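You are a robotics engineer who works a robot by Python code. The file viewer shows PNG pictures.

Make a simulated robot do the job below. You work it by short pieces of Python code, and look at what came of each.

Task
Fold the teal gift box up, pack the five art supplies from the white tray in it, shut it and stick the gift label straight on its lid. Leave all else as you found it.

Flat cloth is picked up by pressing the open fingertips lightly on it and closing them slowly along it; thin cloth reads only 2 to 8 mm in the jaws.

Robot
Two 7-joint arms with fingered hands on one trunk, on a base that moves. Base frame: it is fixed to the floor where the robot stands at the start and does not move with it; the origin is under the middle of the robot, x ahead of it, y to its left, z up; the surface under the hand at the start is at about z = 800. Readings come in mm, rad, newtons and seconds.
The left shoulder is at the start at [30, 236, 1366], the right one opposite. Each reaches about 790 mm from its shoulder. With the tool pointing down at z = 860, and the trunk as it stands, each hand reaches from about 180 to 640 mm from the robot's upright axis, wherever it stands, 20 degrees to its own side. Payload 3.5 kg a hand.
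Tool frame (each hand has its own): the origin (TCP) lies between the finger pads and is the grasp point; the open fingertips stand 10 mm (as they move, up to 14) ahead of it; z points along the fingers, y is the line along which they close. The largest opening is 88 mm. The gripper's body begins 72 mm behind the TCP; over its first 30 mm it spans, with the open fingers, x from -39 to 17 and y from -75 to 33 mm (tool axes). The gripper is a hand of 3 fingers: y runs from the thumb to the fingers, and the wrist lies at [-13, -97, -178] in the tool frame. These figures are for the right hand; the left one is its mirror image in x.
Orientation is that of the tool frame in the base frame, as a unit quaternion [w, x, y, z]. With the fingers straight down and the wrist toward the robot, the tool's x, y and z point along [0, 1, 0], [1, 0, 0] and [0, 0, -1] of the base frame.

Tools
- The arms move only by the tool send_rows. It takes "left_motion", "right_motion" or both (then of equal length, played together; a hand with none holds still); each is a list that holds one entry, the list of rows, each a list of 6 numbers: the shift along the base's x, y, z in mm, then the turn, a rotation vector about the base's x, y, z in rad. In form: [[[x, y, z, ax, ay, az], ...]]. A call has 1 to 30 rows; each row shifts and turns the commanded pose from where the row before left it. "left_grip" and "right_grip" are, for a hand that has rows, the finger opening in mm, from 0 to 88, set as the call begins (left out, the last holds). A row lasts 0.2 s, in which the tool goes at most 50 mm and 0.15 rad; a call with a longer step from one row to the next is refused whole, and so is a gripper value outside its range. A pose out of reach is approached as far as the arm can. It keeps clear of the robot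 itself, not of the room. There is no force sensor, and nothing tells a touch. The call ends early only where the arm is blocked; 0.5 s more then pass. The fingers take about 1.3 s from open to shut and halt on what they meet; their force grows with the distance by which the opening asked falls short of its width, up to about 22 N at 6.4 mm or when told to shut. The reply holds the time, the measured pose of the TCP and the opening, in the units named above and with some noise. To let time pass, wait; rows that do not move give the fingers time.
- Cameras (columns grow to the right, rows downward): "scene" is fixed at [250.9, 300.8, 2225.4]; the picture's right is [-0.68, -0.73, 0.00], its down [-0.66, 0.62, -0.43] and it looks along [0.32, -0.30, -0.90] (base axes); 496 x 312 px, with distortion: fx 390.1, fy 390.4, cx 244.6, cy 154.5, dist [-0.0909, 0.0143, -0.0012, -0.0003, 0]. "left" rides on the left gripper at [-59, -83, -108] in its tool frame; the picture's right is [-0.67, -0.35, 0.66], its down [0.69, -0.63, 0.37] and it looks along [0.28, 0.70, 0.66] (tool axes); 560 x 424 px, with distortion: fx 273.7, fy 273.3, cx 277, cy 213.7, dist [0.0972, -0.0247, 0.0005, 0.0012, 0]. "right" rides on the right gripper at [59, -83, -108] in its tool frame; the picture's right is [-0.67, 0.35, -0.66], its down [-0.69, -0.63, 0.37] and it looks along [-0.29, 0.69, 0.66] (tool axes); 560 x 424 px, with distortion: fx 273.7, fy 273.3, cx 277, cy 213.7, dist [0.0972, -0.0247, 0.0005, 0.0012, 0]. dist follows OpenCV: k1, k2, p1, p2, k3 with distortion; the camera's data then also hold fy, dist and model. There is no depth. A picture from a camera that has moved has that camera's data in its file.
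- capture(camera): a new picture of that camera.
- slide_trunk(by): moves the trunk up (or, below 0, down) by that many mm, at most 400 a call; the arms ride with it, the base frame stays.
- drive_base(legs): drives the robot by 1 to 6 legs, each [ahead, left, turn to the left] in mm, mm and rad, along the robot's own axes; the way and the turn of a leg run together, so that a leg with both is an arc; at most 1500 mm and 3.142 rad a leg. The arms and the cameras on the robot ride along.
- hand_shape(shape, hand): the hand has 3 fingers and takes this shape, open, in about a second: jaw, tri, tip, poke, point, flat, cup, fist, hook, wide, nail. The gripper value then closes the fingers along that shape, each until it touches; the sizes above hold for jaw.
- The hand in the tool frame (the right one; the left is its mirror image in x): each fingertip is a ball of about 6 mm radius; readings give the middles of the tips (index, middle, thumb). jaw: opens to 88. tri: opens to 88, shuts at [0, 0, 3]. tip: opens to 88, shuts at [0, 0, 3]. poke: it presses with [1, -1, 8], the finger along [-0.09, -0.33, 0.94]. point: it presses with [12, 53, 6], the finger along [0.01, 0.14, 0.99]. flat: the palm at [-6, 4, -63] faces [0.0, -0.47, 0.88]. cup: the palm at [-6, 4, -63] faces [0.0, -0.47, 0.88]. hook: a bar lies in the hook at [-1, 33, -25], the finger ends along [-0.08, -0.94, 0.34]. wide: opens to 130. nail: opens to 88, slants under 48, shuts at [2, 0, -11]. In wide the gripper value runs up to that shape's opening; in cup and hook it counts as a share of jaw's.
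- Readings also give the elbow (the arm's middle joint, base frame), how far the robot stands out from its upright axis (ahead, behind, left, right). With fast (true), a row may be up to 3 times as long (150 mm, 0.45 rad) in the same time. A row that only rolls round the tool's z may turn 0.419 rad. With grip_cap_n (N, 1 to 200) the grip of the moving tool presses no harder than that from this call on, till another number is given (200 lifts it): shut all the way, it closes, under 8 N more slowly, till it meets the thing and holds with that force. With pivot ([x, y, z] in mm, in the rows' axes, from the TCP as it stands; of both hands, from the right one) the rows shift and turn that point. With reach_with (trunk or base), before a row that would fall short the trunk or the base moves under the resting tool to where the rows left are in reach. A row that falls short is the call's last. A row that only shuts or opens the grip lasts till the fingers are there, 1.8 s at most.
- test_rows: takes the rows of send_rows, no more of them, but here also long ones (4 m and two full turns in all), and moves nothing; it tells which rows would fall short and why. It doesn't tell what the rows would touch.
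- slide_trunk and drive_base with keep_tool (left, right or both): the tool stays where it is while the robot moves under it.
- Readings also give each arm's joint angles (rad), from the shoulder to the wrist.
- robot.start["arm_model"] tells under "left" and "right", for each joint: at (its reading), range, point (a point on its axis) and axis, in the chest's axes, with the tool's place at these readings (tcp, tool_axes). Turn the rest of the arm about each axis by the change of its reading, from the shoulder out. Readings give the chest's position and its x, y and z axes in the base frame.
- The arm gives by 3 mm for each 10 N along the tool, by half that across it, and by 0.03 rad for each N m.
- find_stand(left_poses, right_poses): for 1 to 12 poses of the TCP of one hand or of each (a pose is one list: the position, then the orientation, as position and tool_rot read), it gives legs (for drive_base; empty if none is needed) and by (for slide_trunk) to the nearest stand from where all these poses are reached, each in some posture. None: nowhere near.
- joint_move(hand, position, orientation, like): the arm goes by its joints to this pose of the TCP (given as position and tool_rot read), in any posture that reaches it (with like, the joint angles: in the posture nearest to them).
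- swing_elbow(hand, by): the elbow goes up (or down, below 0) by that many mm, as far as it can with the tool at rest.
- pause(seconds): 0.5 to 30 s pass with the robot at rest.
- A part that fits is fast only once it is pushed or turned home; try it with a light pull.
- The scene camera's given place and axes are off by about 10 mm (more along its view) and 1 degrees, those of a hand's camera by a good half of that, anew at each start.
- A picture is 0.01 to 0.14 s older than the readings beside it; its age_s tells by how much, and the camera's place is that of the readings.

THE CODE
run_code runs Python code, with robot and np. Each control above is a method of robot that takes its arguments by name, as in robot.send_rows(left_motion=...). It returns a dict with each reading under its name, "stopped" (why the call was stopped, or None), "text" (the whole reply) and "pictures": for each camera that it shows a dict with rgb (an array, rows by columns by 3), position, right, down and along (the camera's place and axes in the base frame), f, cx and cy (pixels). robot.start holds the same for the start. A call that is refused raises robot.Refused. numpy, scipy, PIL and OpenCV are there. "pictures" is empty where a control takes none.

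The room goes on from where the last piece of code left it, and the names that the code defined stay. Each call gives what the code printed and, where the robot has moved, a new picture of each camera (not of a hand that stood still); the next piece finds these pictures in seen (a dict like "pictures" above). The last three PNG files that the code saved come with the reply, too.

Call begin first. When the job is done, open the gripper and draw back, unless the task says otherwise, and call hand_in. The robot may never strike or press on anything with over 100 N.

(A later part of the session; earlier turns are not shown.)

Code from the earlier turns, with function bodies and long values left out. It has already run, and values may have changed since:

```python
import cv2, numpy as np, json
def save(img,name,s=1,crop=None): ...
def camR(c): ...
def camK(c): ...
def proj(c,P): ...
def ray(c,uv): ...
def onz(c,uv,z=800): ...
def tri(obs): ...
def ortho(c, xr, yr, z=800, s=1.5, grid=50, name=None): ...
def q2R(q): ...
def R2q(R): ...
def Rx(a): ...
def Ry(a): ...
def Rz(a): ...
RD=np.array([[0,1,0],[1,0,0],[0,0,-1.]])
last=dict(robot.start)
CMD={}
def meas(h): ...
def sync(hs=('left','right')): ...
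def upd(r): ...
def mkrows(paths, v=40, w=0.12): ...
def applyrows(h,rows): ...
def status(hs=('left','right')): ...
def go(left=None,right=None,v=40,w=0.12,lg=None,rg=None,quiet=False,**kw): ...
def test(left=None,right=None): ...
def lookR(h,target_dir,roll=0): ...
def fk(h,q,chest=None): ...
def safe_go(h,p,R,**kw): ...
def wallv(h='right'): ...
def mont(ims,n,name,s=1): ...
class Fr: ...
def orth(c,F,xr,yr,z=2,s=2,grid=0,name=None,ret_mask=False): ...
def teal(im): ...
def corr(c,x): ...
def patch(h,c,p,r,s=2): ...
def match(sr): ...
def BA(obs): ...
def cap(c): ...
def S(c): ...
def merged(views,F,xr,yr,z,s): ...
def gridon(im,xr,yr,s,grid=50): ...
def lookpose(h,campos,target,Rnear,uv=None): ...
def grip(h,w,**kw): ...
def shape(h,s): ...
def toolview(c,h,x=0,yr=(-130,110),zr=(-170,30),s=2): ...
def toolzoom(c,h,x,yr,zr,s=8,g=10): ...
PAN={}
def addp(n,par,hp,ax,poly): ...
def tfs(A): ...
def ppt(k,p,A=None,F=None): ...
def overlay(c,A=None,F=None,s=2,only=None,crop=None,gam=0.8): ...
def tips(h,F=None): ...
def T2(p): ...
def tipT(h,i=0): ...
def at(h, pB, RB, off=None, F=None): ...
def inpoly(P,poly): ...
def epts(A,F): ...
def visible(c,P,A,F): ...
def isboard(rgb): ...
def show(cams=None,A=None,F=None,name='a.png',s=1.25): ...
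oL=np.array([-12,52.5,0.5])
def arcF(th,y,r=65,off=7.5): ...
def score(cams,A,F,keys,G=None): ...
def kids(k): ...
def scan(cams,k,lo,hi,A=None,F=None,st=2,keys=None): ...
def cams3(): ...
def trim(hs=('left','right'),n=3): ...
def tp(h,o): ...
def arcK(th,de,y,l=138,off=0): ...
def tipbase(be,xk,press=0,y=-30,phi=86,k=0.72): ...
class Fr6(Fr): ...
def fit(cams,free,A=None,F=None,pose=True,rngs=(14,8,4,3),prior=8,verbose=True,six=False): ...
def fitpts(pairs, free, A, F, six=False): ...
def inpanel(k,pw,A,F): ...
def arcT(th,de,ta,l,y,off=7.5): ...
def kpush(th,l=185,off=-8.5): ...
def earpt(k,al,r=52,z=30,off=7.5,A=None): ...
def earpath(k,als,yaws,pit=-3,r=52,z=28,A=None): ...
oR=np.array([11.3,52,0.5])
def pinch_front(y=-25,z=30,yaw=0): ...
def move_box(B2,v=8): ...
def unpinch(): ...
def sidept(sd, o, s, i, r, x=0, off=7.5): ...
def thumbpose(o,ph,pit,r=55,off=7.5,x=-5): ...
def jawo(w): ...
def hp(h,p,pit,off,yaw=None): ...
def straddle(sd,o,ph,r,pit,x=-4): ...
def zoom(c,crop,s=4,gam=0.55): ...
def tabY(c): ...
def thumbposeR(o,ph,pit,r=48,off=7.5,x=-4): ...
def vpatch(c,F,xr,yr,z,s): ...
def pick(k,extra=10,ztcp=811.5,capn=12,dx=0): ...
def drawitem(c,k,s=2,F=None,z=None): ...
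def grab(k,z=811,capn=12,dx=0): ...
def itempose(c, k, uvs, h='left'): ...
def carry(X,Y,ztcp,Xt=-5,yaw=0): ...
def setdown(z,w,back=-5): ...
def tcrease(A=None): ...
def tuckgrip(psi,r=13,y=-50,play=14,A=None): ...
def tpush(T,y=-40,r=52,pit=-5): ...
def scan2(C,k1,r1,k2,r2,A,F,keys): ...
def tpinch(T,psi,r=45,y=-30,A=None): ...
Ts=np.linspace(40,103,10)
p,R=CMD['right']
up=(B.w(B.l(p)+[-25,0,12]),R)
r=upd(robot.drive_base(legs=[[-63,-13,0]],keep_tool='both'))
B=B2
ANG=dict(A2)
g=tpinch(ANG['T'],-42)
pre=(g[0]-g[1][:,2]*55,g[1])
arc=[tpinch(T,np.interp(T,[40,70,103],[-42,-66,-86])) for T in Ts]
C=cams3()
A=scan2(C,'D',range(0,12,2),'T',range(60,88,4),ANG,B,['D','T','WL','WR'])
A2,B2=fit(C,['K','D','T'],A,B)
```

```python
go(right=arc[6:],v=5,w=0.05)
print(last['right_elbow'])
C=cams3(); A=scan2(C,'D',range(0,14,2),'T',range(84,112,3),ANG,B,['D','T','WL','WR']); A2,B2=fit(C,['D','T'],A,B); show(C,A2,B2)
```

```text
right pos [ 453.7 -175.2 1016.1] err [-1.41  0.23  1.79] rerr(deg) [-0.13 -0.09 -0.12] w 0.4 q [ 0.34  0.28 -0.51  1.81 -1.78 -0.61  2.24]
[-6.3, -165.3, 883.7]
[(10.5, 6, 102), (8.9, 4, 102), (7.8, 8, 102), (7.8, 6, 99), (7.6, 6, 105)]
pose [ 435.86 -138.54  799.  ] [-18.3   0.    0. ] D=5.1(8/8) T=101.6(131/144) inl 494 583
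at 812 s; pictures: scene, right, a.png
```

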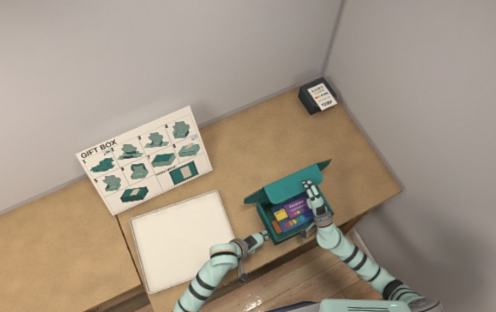

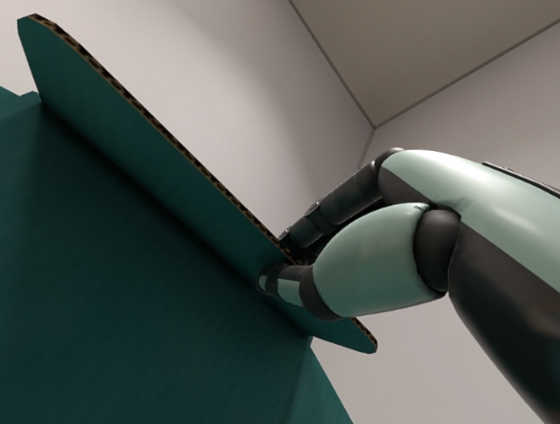

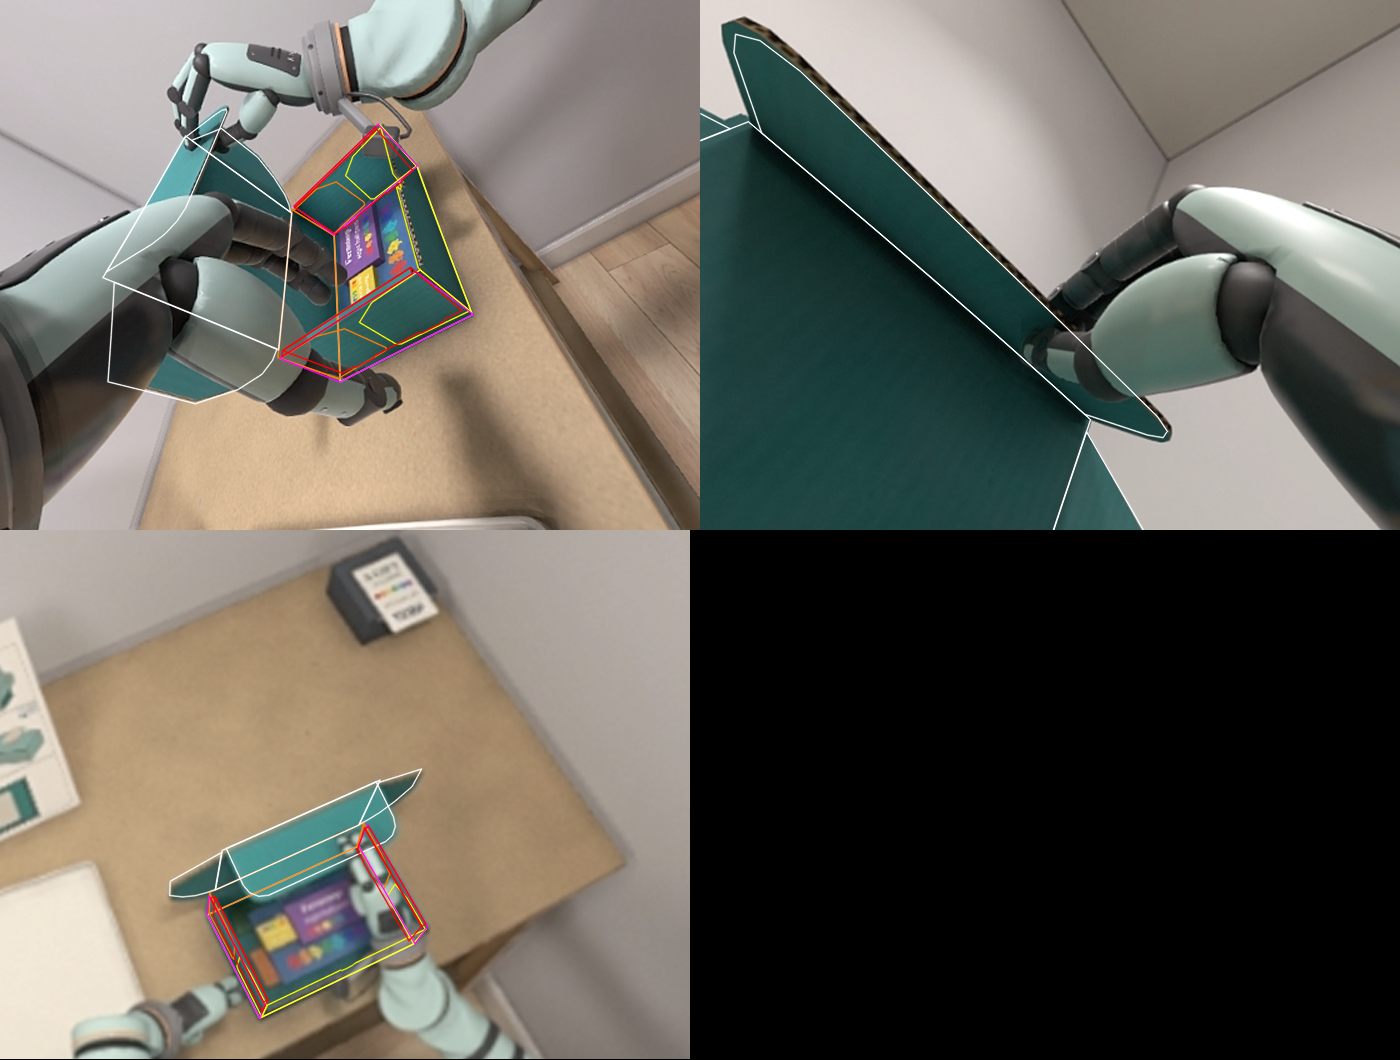

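```python
go(right=arc[::-1][1:6],v=8,w=0.08)
grip('right',44,grip_cap_n=200)
p,R=CMD['right']
go(right=(p-R[:,2]*55,R),v=12)
C=cams3(); A=scan2(C,'D',range(0,14,2),'T',range(50,80,3),ANG,B,['D','T','WL','WR']); A2,B2=fit(C,['D','T'],A,B); show(C,A2,B2)
```

```text
right pos [ 456.3 -175.8 1041.7] err [-0.53  0.19 -0.68] rerr(deg) [ 0.19 -0.15  0.15] w 1.0 q [ 0.43  0.34 -0.48  2.1  -0.41 -0.81  1.11]
right w 42.8 [[4.7, 28.1, 2.9], [-8.6, 27.8, 3.3], [-1.2, -27.7, 2.8]]
right pos [ 408.8 -161.7 1066. ] err [-0.83 -0.95 -0.14] rerr(deg) [0.18 0.04 0.21] w 42.9 q [ 0.36  0.38 -0.49  2.32 -0.3  -0.95  1.05]
[(12.2, 4, 68), (11.5, 6, 65), (11.4, 4, 65), (10.6, 2, 68), (9.2, 6, 62)]
pose [ 437.38 -137.39  799.  ] [-17.6   0.    0. ] D=5.2(7/7) T=65.5(106/151) inl 532 660
at 817 s; pictures: scene, right, a.png
```

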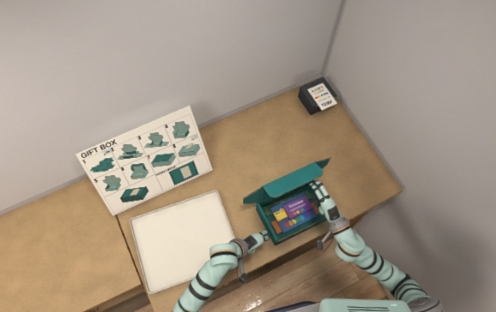

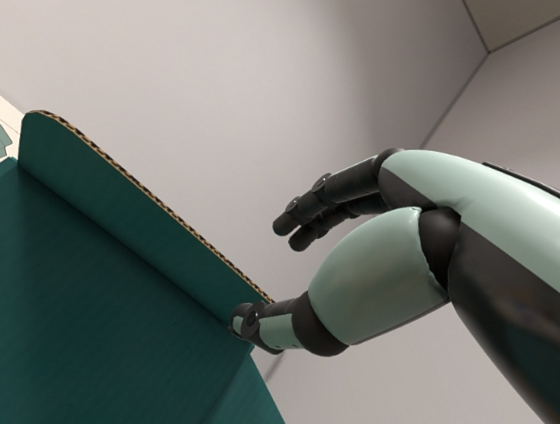

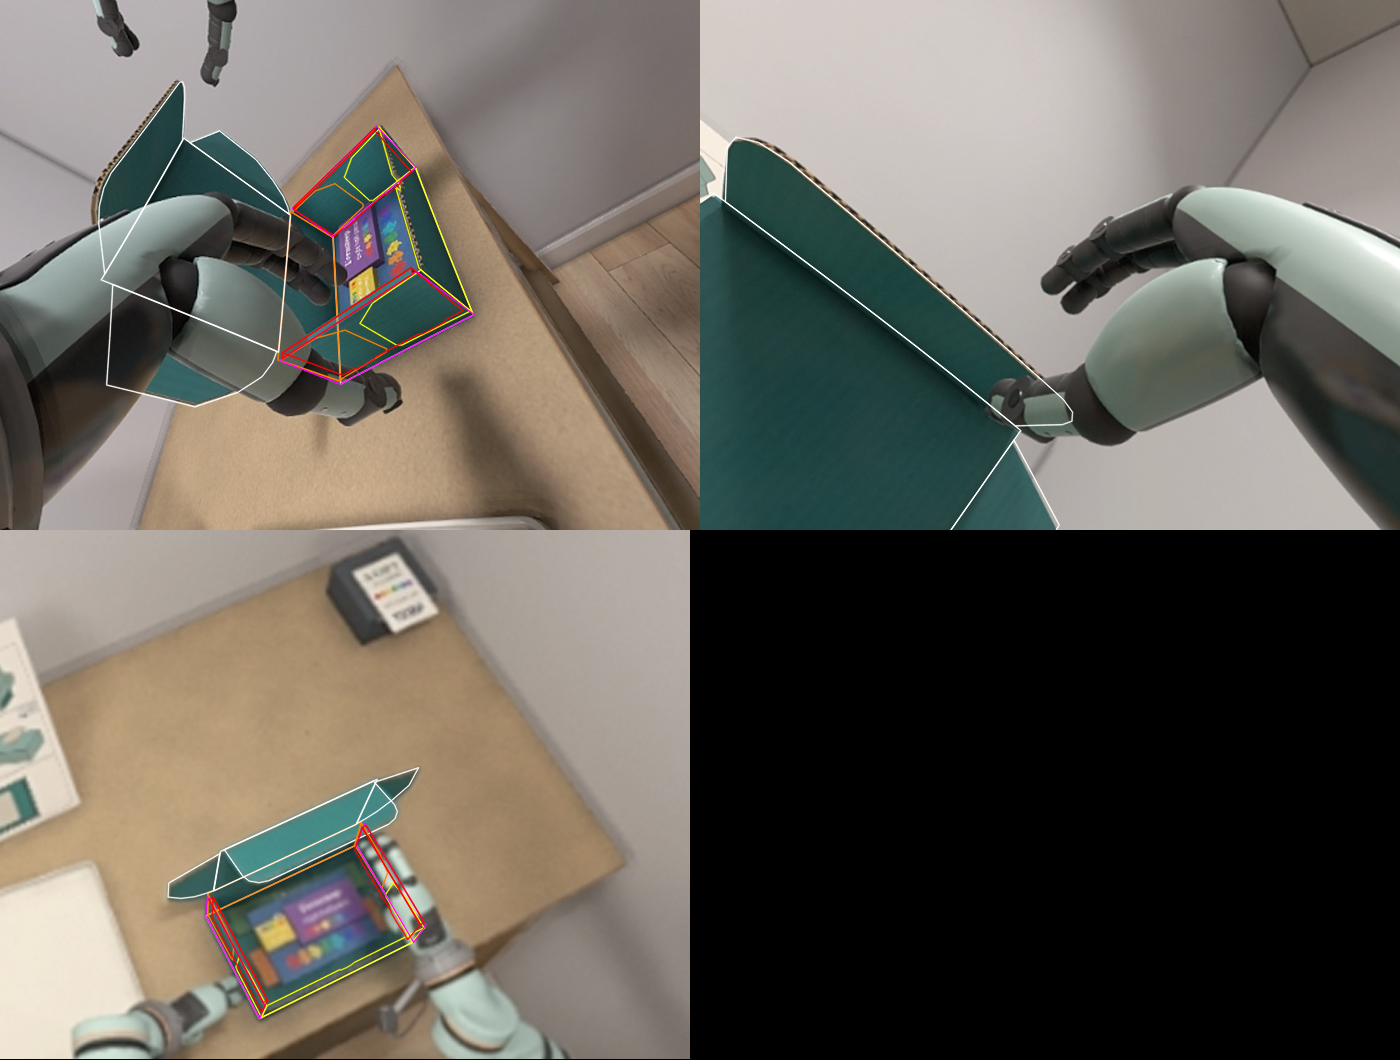

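```python
B=Fr(436.3,-137.8,-17.9,799); ANG.update(K=86.6,D=5.0,T=65.5)
for k in ['D','T','WL','WR']: print(k,PAN[k])
c=cap('scene')
mont([zoom(c,(245,170,345,260),7)],1,'b.png')
```

```text
D {'par': 'K', 'hp': array([152.5,   0. ,   0. ]), 'ax': array([ 0., -1.,  0.]), 'poly': array([[ 152.5, -105.3,    0. ],
       [ 152.5,  105.3,    0. ],
       [ 301.5,  105.3,    0. ],
       [ 301.5, -105.3,    0. ]])}
T {'par': 'D', 'hp': array([301.5,   0. ,   0. ]), 'ax': array([ 0., -1.,  0.]), 'poly': array([[ 301.5, -100. ,    0. ],
       [ 301.5,  100. ,    0. ],
       [ 348. ,  100. ,    0. ],
       [ 359. ,   97. ,    0. ],
       [ 367. ,   89. ,    0. ],
       [ 370.5,   78. ,    0. ],
       [ 370.5,  -78. ,    0. ],
       [ 367. ,  -89. ,    0. ],
       [ 359. ,  -97. ,    0. ],
       [ 348. , -100. ,    0. ]])}
WL {'par': 'D', 'hp': array([  0. , 105.3,   0. ]), 'ax': array([1., 0., 0.]), 'poly': array([[154.5, 105.3,   0. ],
       [158. , 118. ,   0. ],
       [167. , 134. ,   0. ],
       [187. , 153. ,   0. ],
       [217. , 171. ,   0. ],
       [272. , 171. ,   0. ],
       [294.5, 105.3,   0. ]])}
WR {'par': 'D', 'hp': array([   0. , -105.3,    0. ]), 'ax': array([-1.,  0.,  0.]), 'poly': array([[ 154.5, -105.3,    0. ],
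       [ 158. , -118. ,    0. ],
       [ 167. , -134. ,    0. ],
       [ 187. , -153. ,    0. ],
       [ 217. , -171. ,    0. ],
       [ 272. , -171. ,    0. ],
       [ 294.5, -105.3,    0. ]])}
at 817 s; pictures: b.png
```

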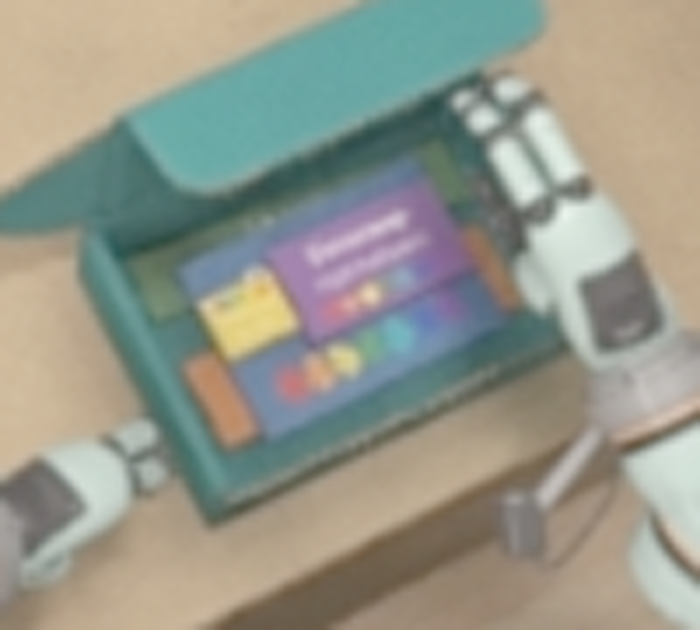

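```python
p,R=CMD['right']; print(B.l(p))
RRp=B.R@Rz(45)@Ry(-10)@RD
w1=(B.w([-50,-60,255]),B.R@Rz(15)@Ry(-55)@RD); w2=(B.w([-40,-50,160]),B.R@Rz(40)@Ry(-20)@RD); w3=(B.w([-5,-25,110]),RRp)
t=test(right=[w1,w2,w3])['text']; print(t[:400])
if 'every row' in t: go(right=[w1,w2,w3],v=15,w=0.1,rg=30)
print(wallv(),last['right_elbow'])
go(left=(B.w([-20,230,170]),B.R@Rz(-85)@Ry(-20)@RD),v=20,lg=88)
shape('left','point')
C=cams3(); A2,B2=fit(C,['F','K','D','T'],ANG,B); show(C,A2,B2)
```

```text
[-18.32 -30.04 267.14]
every row is in reach
right fingertips at the last pose, as now bent (base frame): [[446.0, -144.0, 911.0], [453.0, -156.0, 911.0], [400.0, -173.0, 901.0]]
right pos [ 424.5 -160.2  908.5] err [ 0.64 -0.15 -0.5 ] rerr(deg) [-0.05 -0.02 -0.18] w 30.5 q [ 1.14  1.   -1.16  1.83  1.44 -0.74  0.3 ]
[-313, -264, -119, -91] [58.1, -344.4, 1108.8]
left pos [487.9  86.5 969. ] err [-0.06 -0.71 -0.  ] rerr(deg) [-0.09 -0.21 -0.24] w 86.7 q [ 0.5   0.76 -0.12  1.98  1.99 -1.54 -0.17]
left point None 0.2 [[-11.3, 51.3, 2.0], [8.9, -6.5, -45.7], [-16.2, 27.7, -21.9]]
pose [ 434.63 -136.79  799.  ] [-17.4   0.    0. ] F=88.3(106/144) K=86.7(46/64) D=3.7(29/29) T=67.2(94/109) inl 687 956
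at 825 s; pictures: scene, right, left, a.png
```

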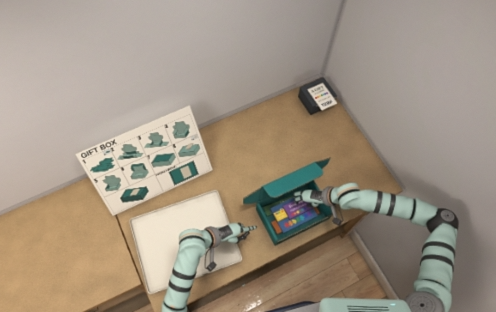

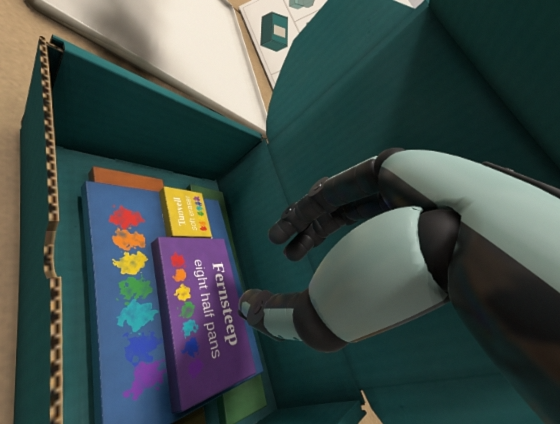

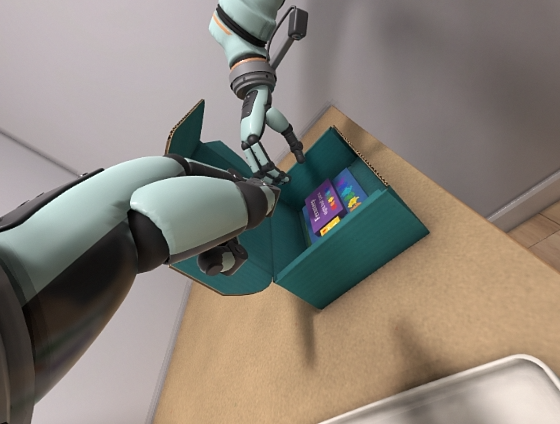

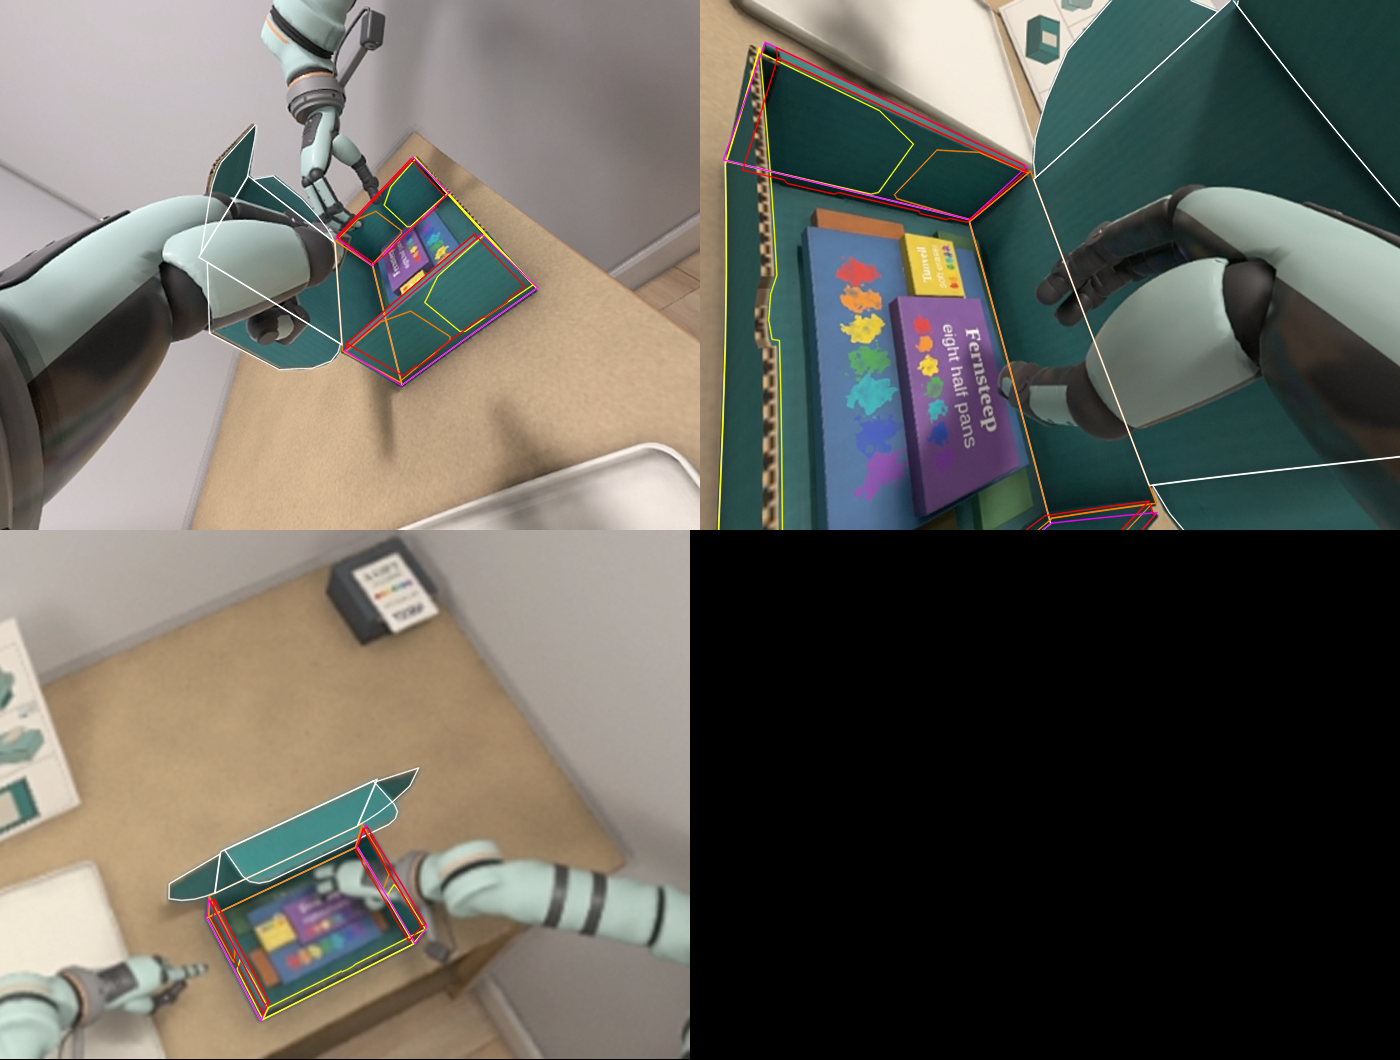

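```python
B=B2; ANG=dict(A2)
c=C[1]
for n,z,pts in [('purple',34,[(157,237),(224,238),(258,372),(179,412)]),('yellow',34,[(163,187),(202,190),(211,237),(169,236)]),('blue',23,[(85,181),(100,423)]),('orange',13,[(92,167),(163,179)]),('green',13,[(186,184),(217,187),(267,407)])]:
    print(n,[np.round(B.l(onz(c,uv,799+z))[:2]).tolist() for uv in pts])
def wpush(h,W,yaw,pit=-30,l=62,r=50,A=None):
    A=dict(A or ANG); k='WL' if h=='left' else 'WR'; s=1 if h=='left' else -1; A[k]=W
    pw=ppt(k,[152.5+l,s*(105.3+r),-7.5],A)
    return at(h,B.l(pw),Rz(-s*yaw)@Ry(pit)@RD,oL if h=='left' else oR)
print(oL,oR)
Ws=np.r_[-12,np.arange(0,134,9.5)]
yawW=lambda W: np.interp(W,[0,60,133],[88,70,45])
arcL=[wpush('left',W,yawW(W)) for W in Ws]
for a in arcL[::3]: print(np.round(B.l(a[0]+a[1]@oL),1))
pre=(arcL[0][0]+B.R@np.array([5,45,10]),arcL[0][1])
print(test(left=[pre]+arcL)['text'][:500])
```

```text
purple [[-19.0, 24.0], [37.0, 24.0], [36.0, -76.0], [-22.0, -74.0]]
yellow [[-8.0, 65.0], [27.0, 68.0], [24.0, 24.0], [-11.0, 24.0]]
blue [[-52.0, 67.0], [-52.0, -64.0]]
orange [[-44.0, 87.0], [7.0, 88.0]]
green [[28.0, 87.0], [64.0, 91.0], [56.0, -101.0]]
[-12.   52.5   0.5] [11.3 52.   0.5]
[ 98.5 152.6 139.2]
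[ 71.6 155.  139. ]
[ 49.  144.6 138.9]
[ 34.1 124.7 138.8]
[ 30.5 100.  138.8]
[ 39.1  76.7 138.8]
every row is in reach
left fingertips at the last pose, as now bent (base frame): [[496.0, -75.0, 935.0], [479.0, -1.0, 948.0], [477.0, -49.0, 944.0]]
at 825 s; pictures: scene
```

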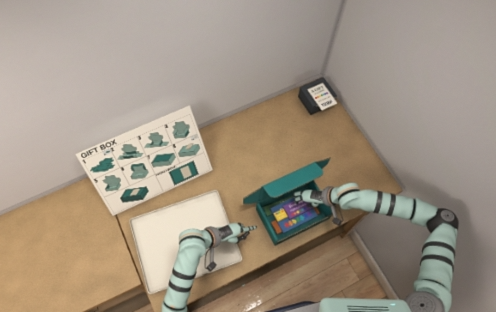

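```python
RRp=B.R@Rz(48)@RD
go(right=[(B.w([8,-16,80]),RRp),(B.w([8,-16,48]),RRp)],v=12,w=0.08)
go(right=(B.w([8,-16,38.5]),RRp),v=3)
print(tips('right',B),wallv())
go(left=[pre,arcL[0]],v=15)
print(tips('left',B))
C=cams3(); show(C,ANG,B)
```

```text
right pos [ 437.7 -154.   846.8] err [ 0.23  0.45 -0.2 ] rerr(deg) [-0.   0.   0.1] w 30.5 q [ 1.2   0.83 -1.28  1.61  1.55 -0.82  0.18]
right pos [ 437.1 -154.1  843.6] err [-0.37  0.35  6.1 ] rerr(deg) [ 0.1  -0.06  0.1 ] w 30.1 q [ 1.2   0.82 -1.28  1.59  1.54 -0.82  0.17]
[[ 17.04   2.31  41.34]
 [ 28.98  -6.25  41.73]
 [ -6.37 -30.83  41.66]] [-275, -230, -92, -67]
left pos [597.1  20.2 911.7] err [-0.99 -0.   -0.67] rerr(deg) [ 0.12 -0.28 -0.21] w 0.2 q [ 0.75  0.51 -0.1   1.23  2.08 -1.58 -0.71]
[[ 98.53 154.91 135.57]
 [114.21 227.42 151.46]
 [ 93.6  186.5  145.27]]
at 831 s; pictures: scene, right, left, a.png
```

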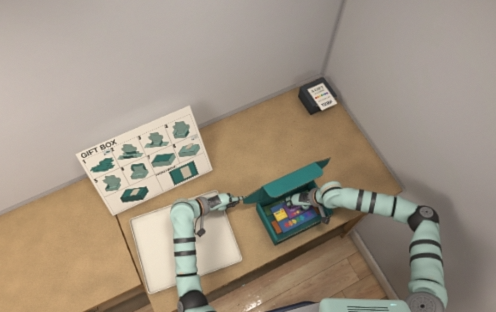

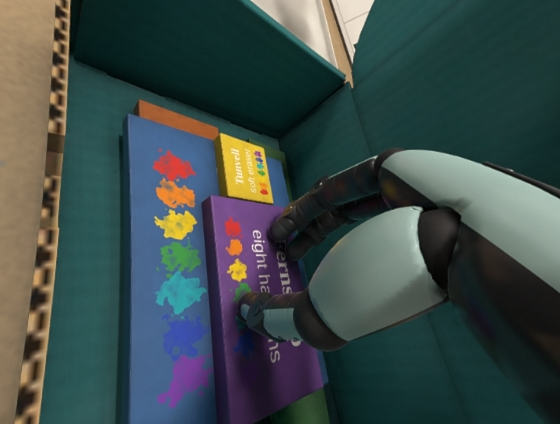

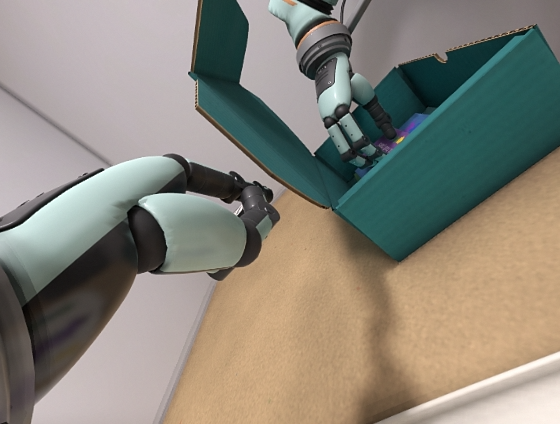

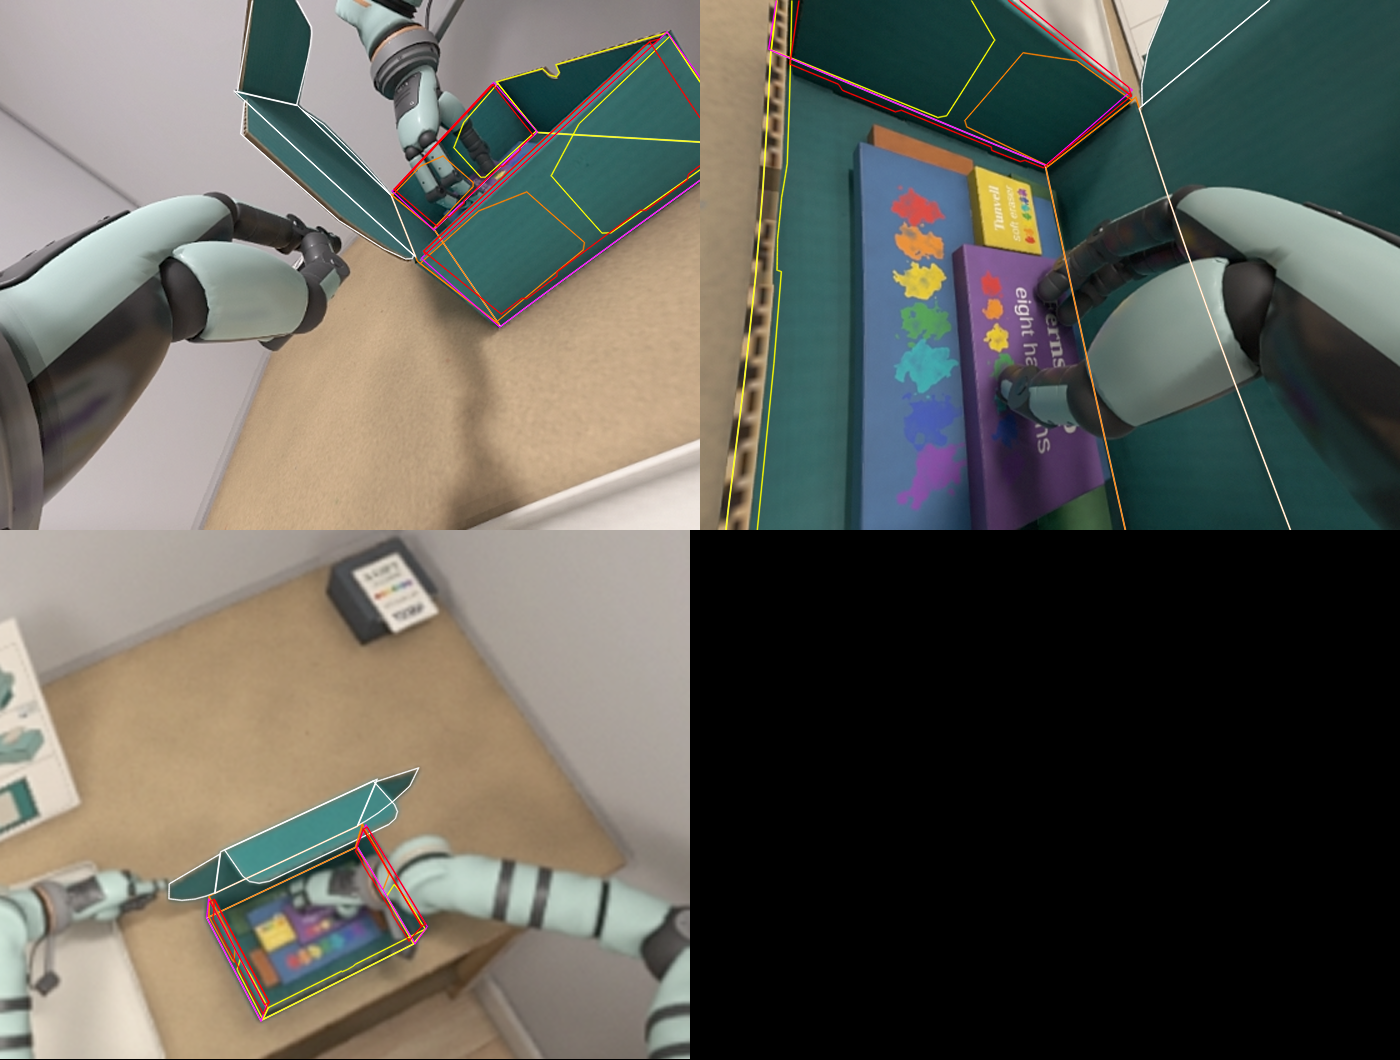

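```python
go(left=arcL[1:8],v=4,w=0.05)
C=cams3(); A=scan2(C,'D',range(0,24,3),'WL',range(20,70,4),ANG,B,['D','T','WL','WR']); A2,B2=fit(C,['D','T','WL'],A,B); show(C,A2,B2)
p,R=meas('left'); print(inpanel('WL',p+R@tipT('left'),A2,B2))
```

```text
left pos [527.7  28.7 911.4] err [-0.16 -0.13 -0.62] rerr(deg) [-0.16 -0.08  0.25] w 80.5 q [ 0.42  0.46 -0.09  1.83  1.61 -1.28 -0.34]
[(7.3, 15, 44), (7.2, 15, 48), (6.8, 15, 36), (6.5, 15, 56), (6.5, 15, 52)]
pose [ 434.28 -137.53  799.  ] [-17.4   0.    0. ] D=16.8(8/25) T=51.8(92/95) WL=44.1(53/78) inl 511 724
[220.86 146.19  -9.2 ]
at 836 s; pictures: scene, right, left, a.png
```

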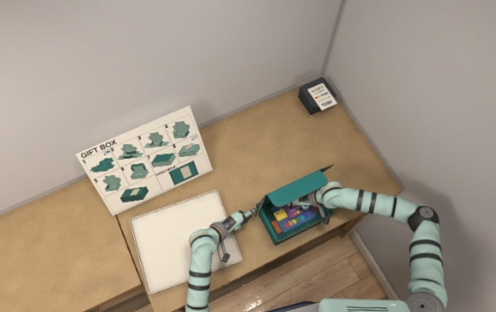

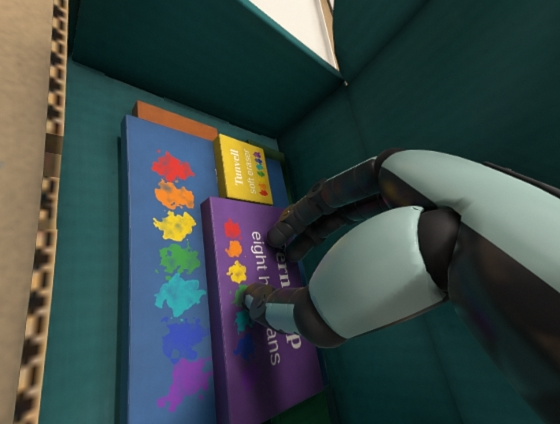

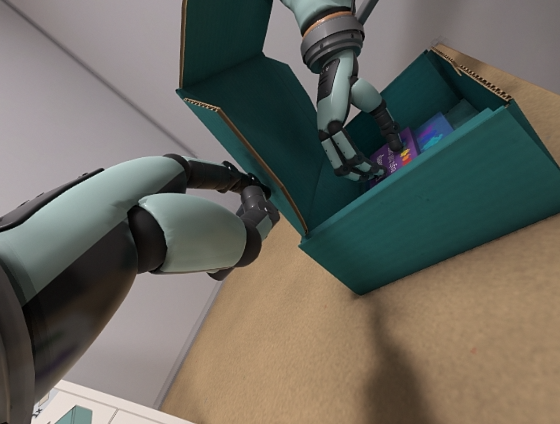

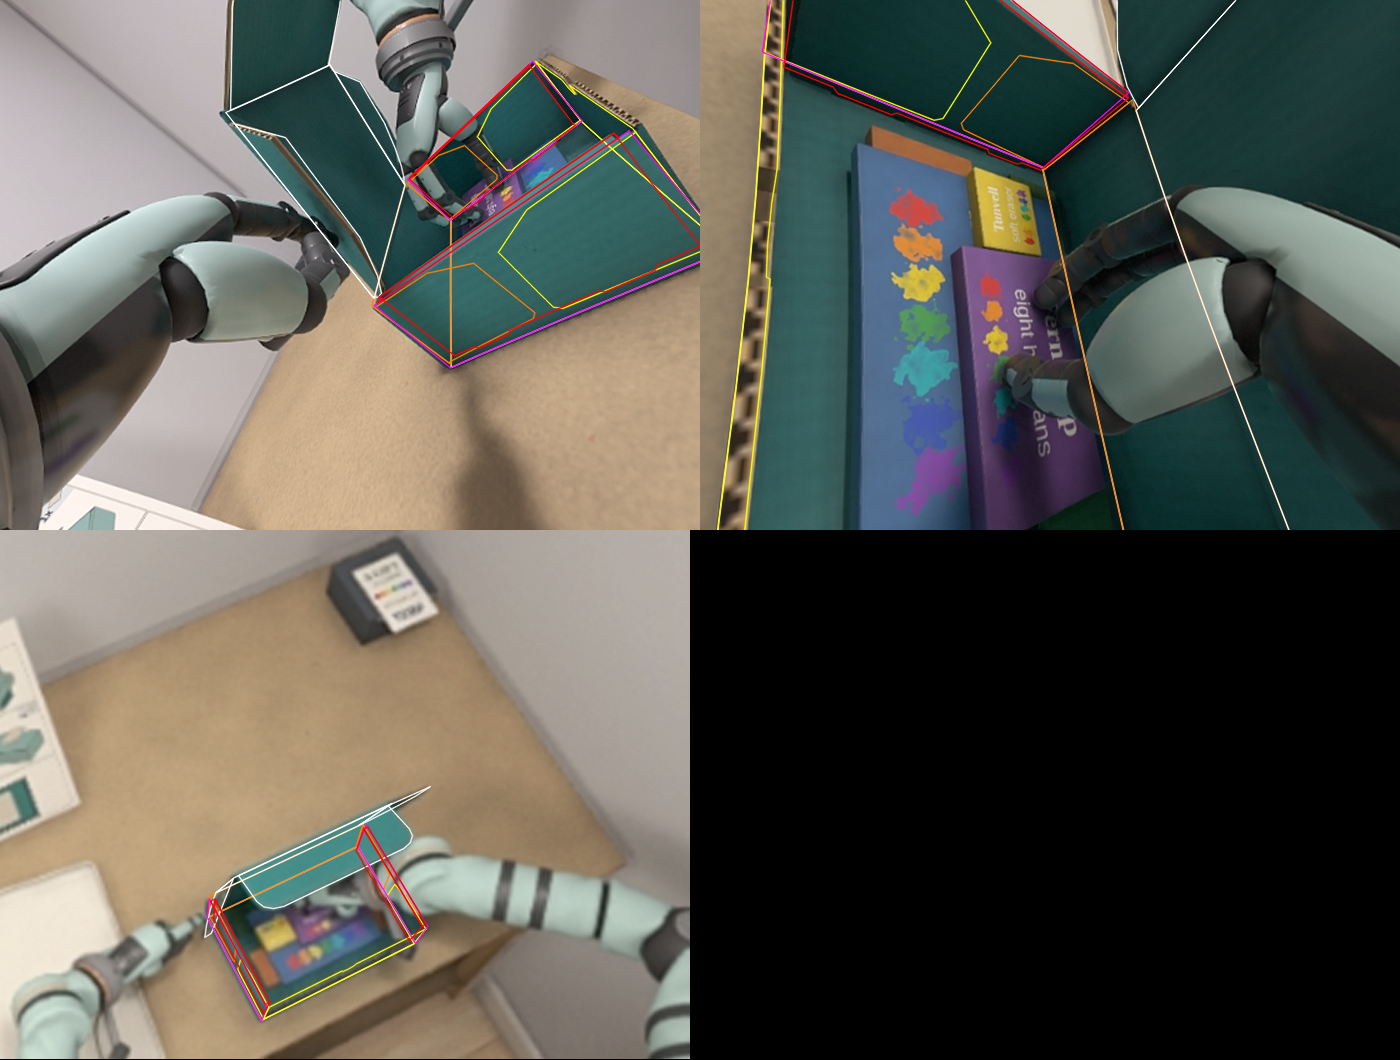

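```python
go(left=arcL[8:13],v=4,w=0.05)
C=cams3(); A=scan2(C,'D',range(0,24,3),'WL',range(76,120,4),ANG,B,['D','WL','WR']); A=scan(C,'T',40,80,A,B); A2,B2=fit(C,['D','T','WL'],A,B); show(C,A2,B2)
p,R=meas('left'); print(inpanel('WL',p+R@tipT('left'),A2,B2))
```

```text
left pos [490.4  -3.  912.3] err [-0.75  0.29  0.36] rerr(deg) [-0.11 -0.31 -0.22] w 0.1 q [ 0.31  0.24 -0.16  2.05  1.03 -1.23  0.  ]
[(3.6, 15, 112), (3.4, 15, 108), (2.9, 15, 116), (2.9, 15, 104), (2.4, 12, 112)]
scan T [(48.0, np.float64(3.4)), (50.0, np.float64(3.3)), (52.0, np.float64(3.3)), (46.0, np.float64(3.3))]
pose [ 434.74 -137.93  799.  ] [-17.4   0.    0. ] D=14.0(5/15) T=54.3(91/93) WL=110.1(70/86) inl 537 695
[223.53 144.29  -9.38]
at 839 s; pictures: scene, left, a.png
```

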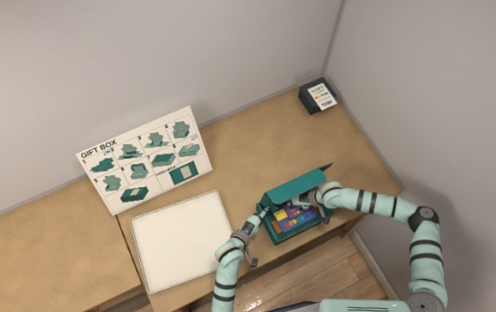

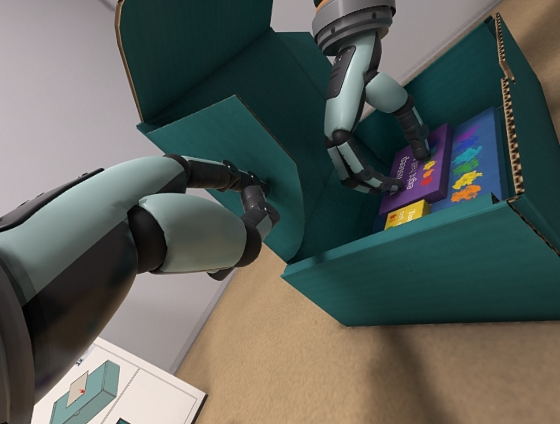

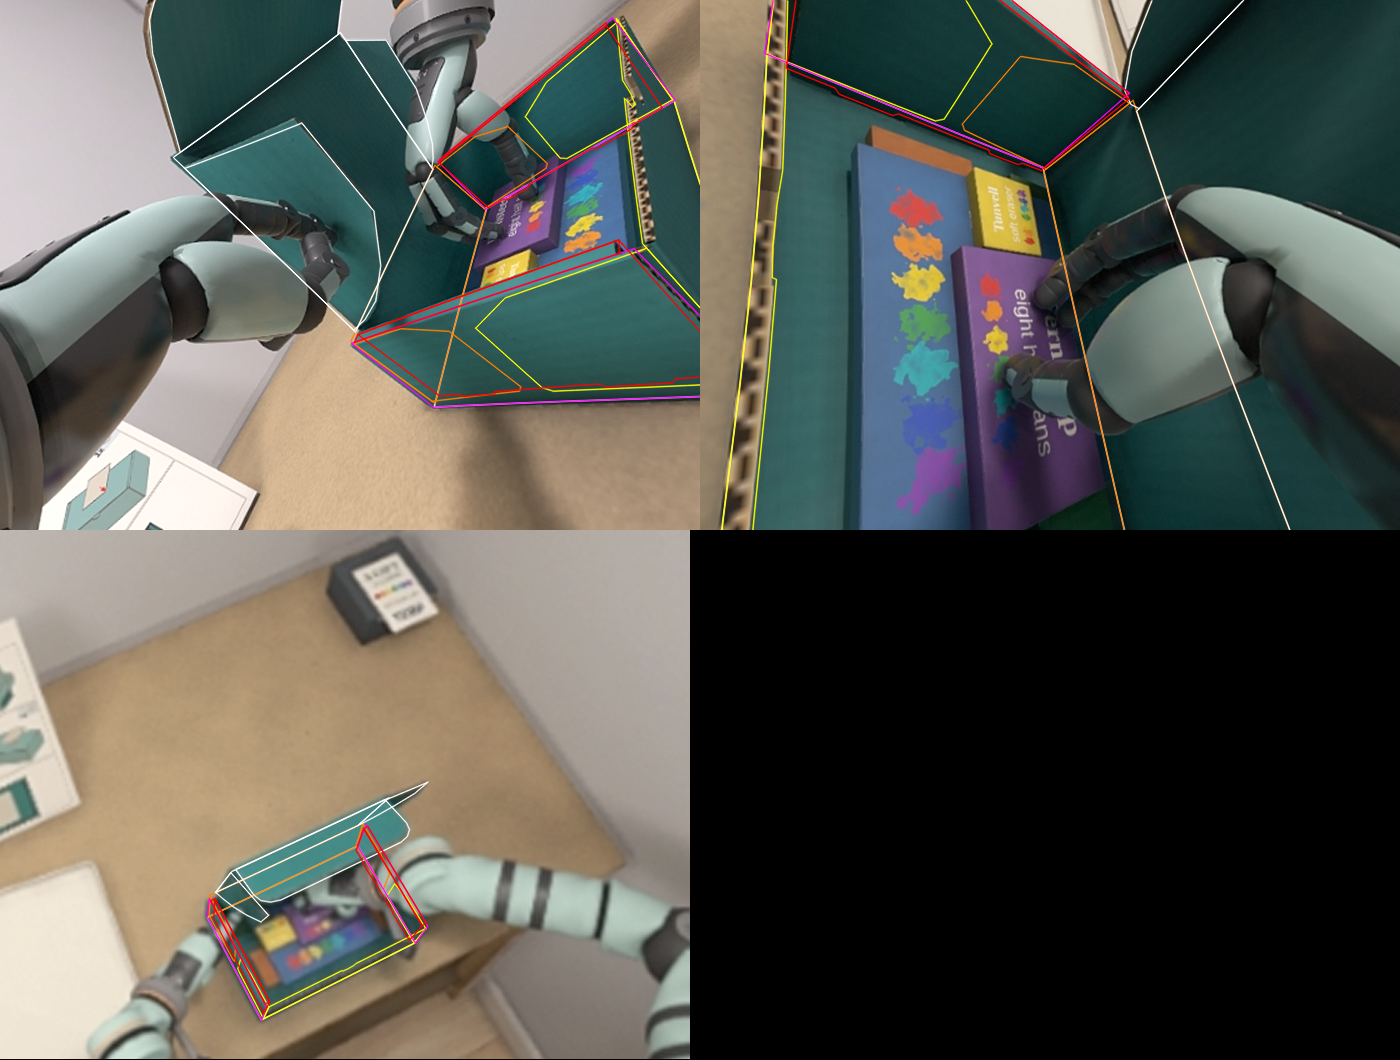

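```python
B=B2; Ac=dict(A2)
q=inpanel('WL',p+R@tipT('left'),A2,B2); tp=tipT('left')
def wq(h,q,W,D,yaw,tp,pit=-30):
    A=dict(Ac); k='WL' if h=='left' else 'WR'; s=1 if h=='left' else -1; A[k]=W; A['D']=D
    return at(h,B.l(ppt(k,q,A)),Rz(-s*yaw)@Ry(pit)@RD,tp)
go(left=[wq('left',q,W,D,y,tp) for W,D,y in [(117,13,51),(124,12,48),(131,11,45)]],v=3,w=0.05)
C=cams3(); A=scan2(C,'D',range(4,18,2),'WL',range(118,142,3),Ac,B,['D','WL','WR']); A=scan(C,'T',40,80,A,B); A2,B2=fit(C,['D','T','WL'],A,B); show(C,A2,B2,name='b.png')
p,R=meas('left'); print(inpanel('WL',p+R@tipT('left'),A2,B2))
go(left=[wq('left',q,W,D,y,tp) for W,D,y in [(120,10,48),(110,9,51),(100,8,54),(90,7,57),(80,6,60),(65,5,62)]],v=4,w=0.05)
C=cams3(); A=scan2(C,'D',range(2,14,2),'WL',range(80,104,3),Ac,B,['D','WL','WR']); A=scan(C,'T',40,80,A,B); A2,B2=fit(C,['D','T','WL'],A,B); show(C,A2,B2)
```

```text
left pos [485.9 -20.  915.7] err [ 0.76 -0.38  0.04] rerr(deg) [-0.   -0.3  -0.06] w 80.6 q [ 0.32  0.22 -0.28  2.09  0.7  -1.19  0.28]
[(4.0, 8, 127), (4.0, 8, 124), (3.9, 8, 130), (3.8, 8, 121), (3.3, 6, 124)]
scan T [(52.0, np.float64(2.8)), (50.0, np.float64(2.8)), (54.0, np.float64(2.7)), (56.0, np.float64(2.4))]
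pose [ 436.35 -136.81  799.  ] [-17.3   0.    0. ] D=8.7(14/17) T=54.8(91/93) WL=127.4(64/79) inl 497 641
[221.68 147.44  -9.2 ]
left pos [522.8  19.4 919.9] err [-0.18 -0.07 -0.2 ] rerr(deg) [-0.15 -0.22  0.19] w 80.6 q [ 0.41  0.56 -0.23  1.94  1.33 -1.05 -0.1 ]
[(5.7, 8, 83), (5.6, 8, 89), (5.5, 8, 86), (5.3, 8, 92), (5.2, 10, 80)]
scan T [(52.0, np.float64(3.0)), (50.0, np.float64(2.9)), (56.0, np.float64(2.8)), (48.0, np.float64(2.8))]
pose [ 434.49 -138.08  799.  ] [-17.4   0.    0. ] D=7.6(4/16) T=56.5(90/95) WL=88.1(60/91) inl 524 739
at 845 s; pictures: scene, left, b.png, a.png
```

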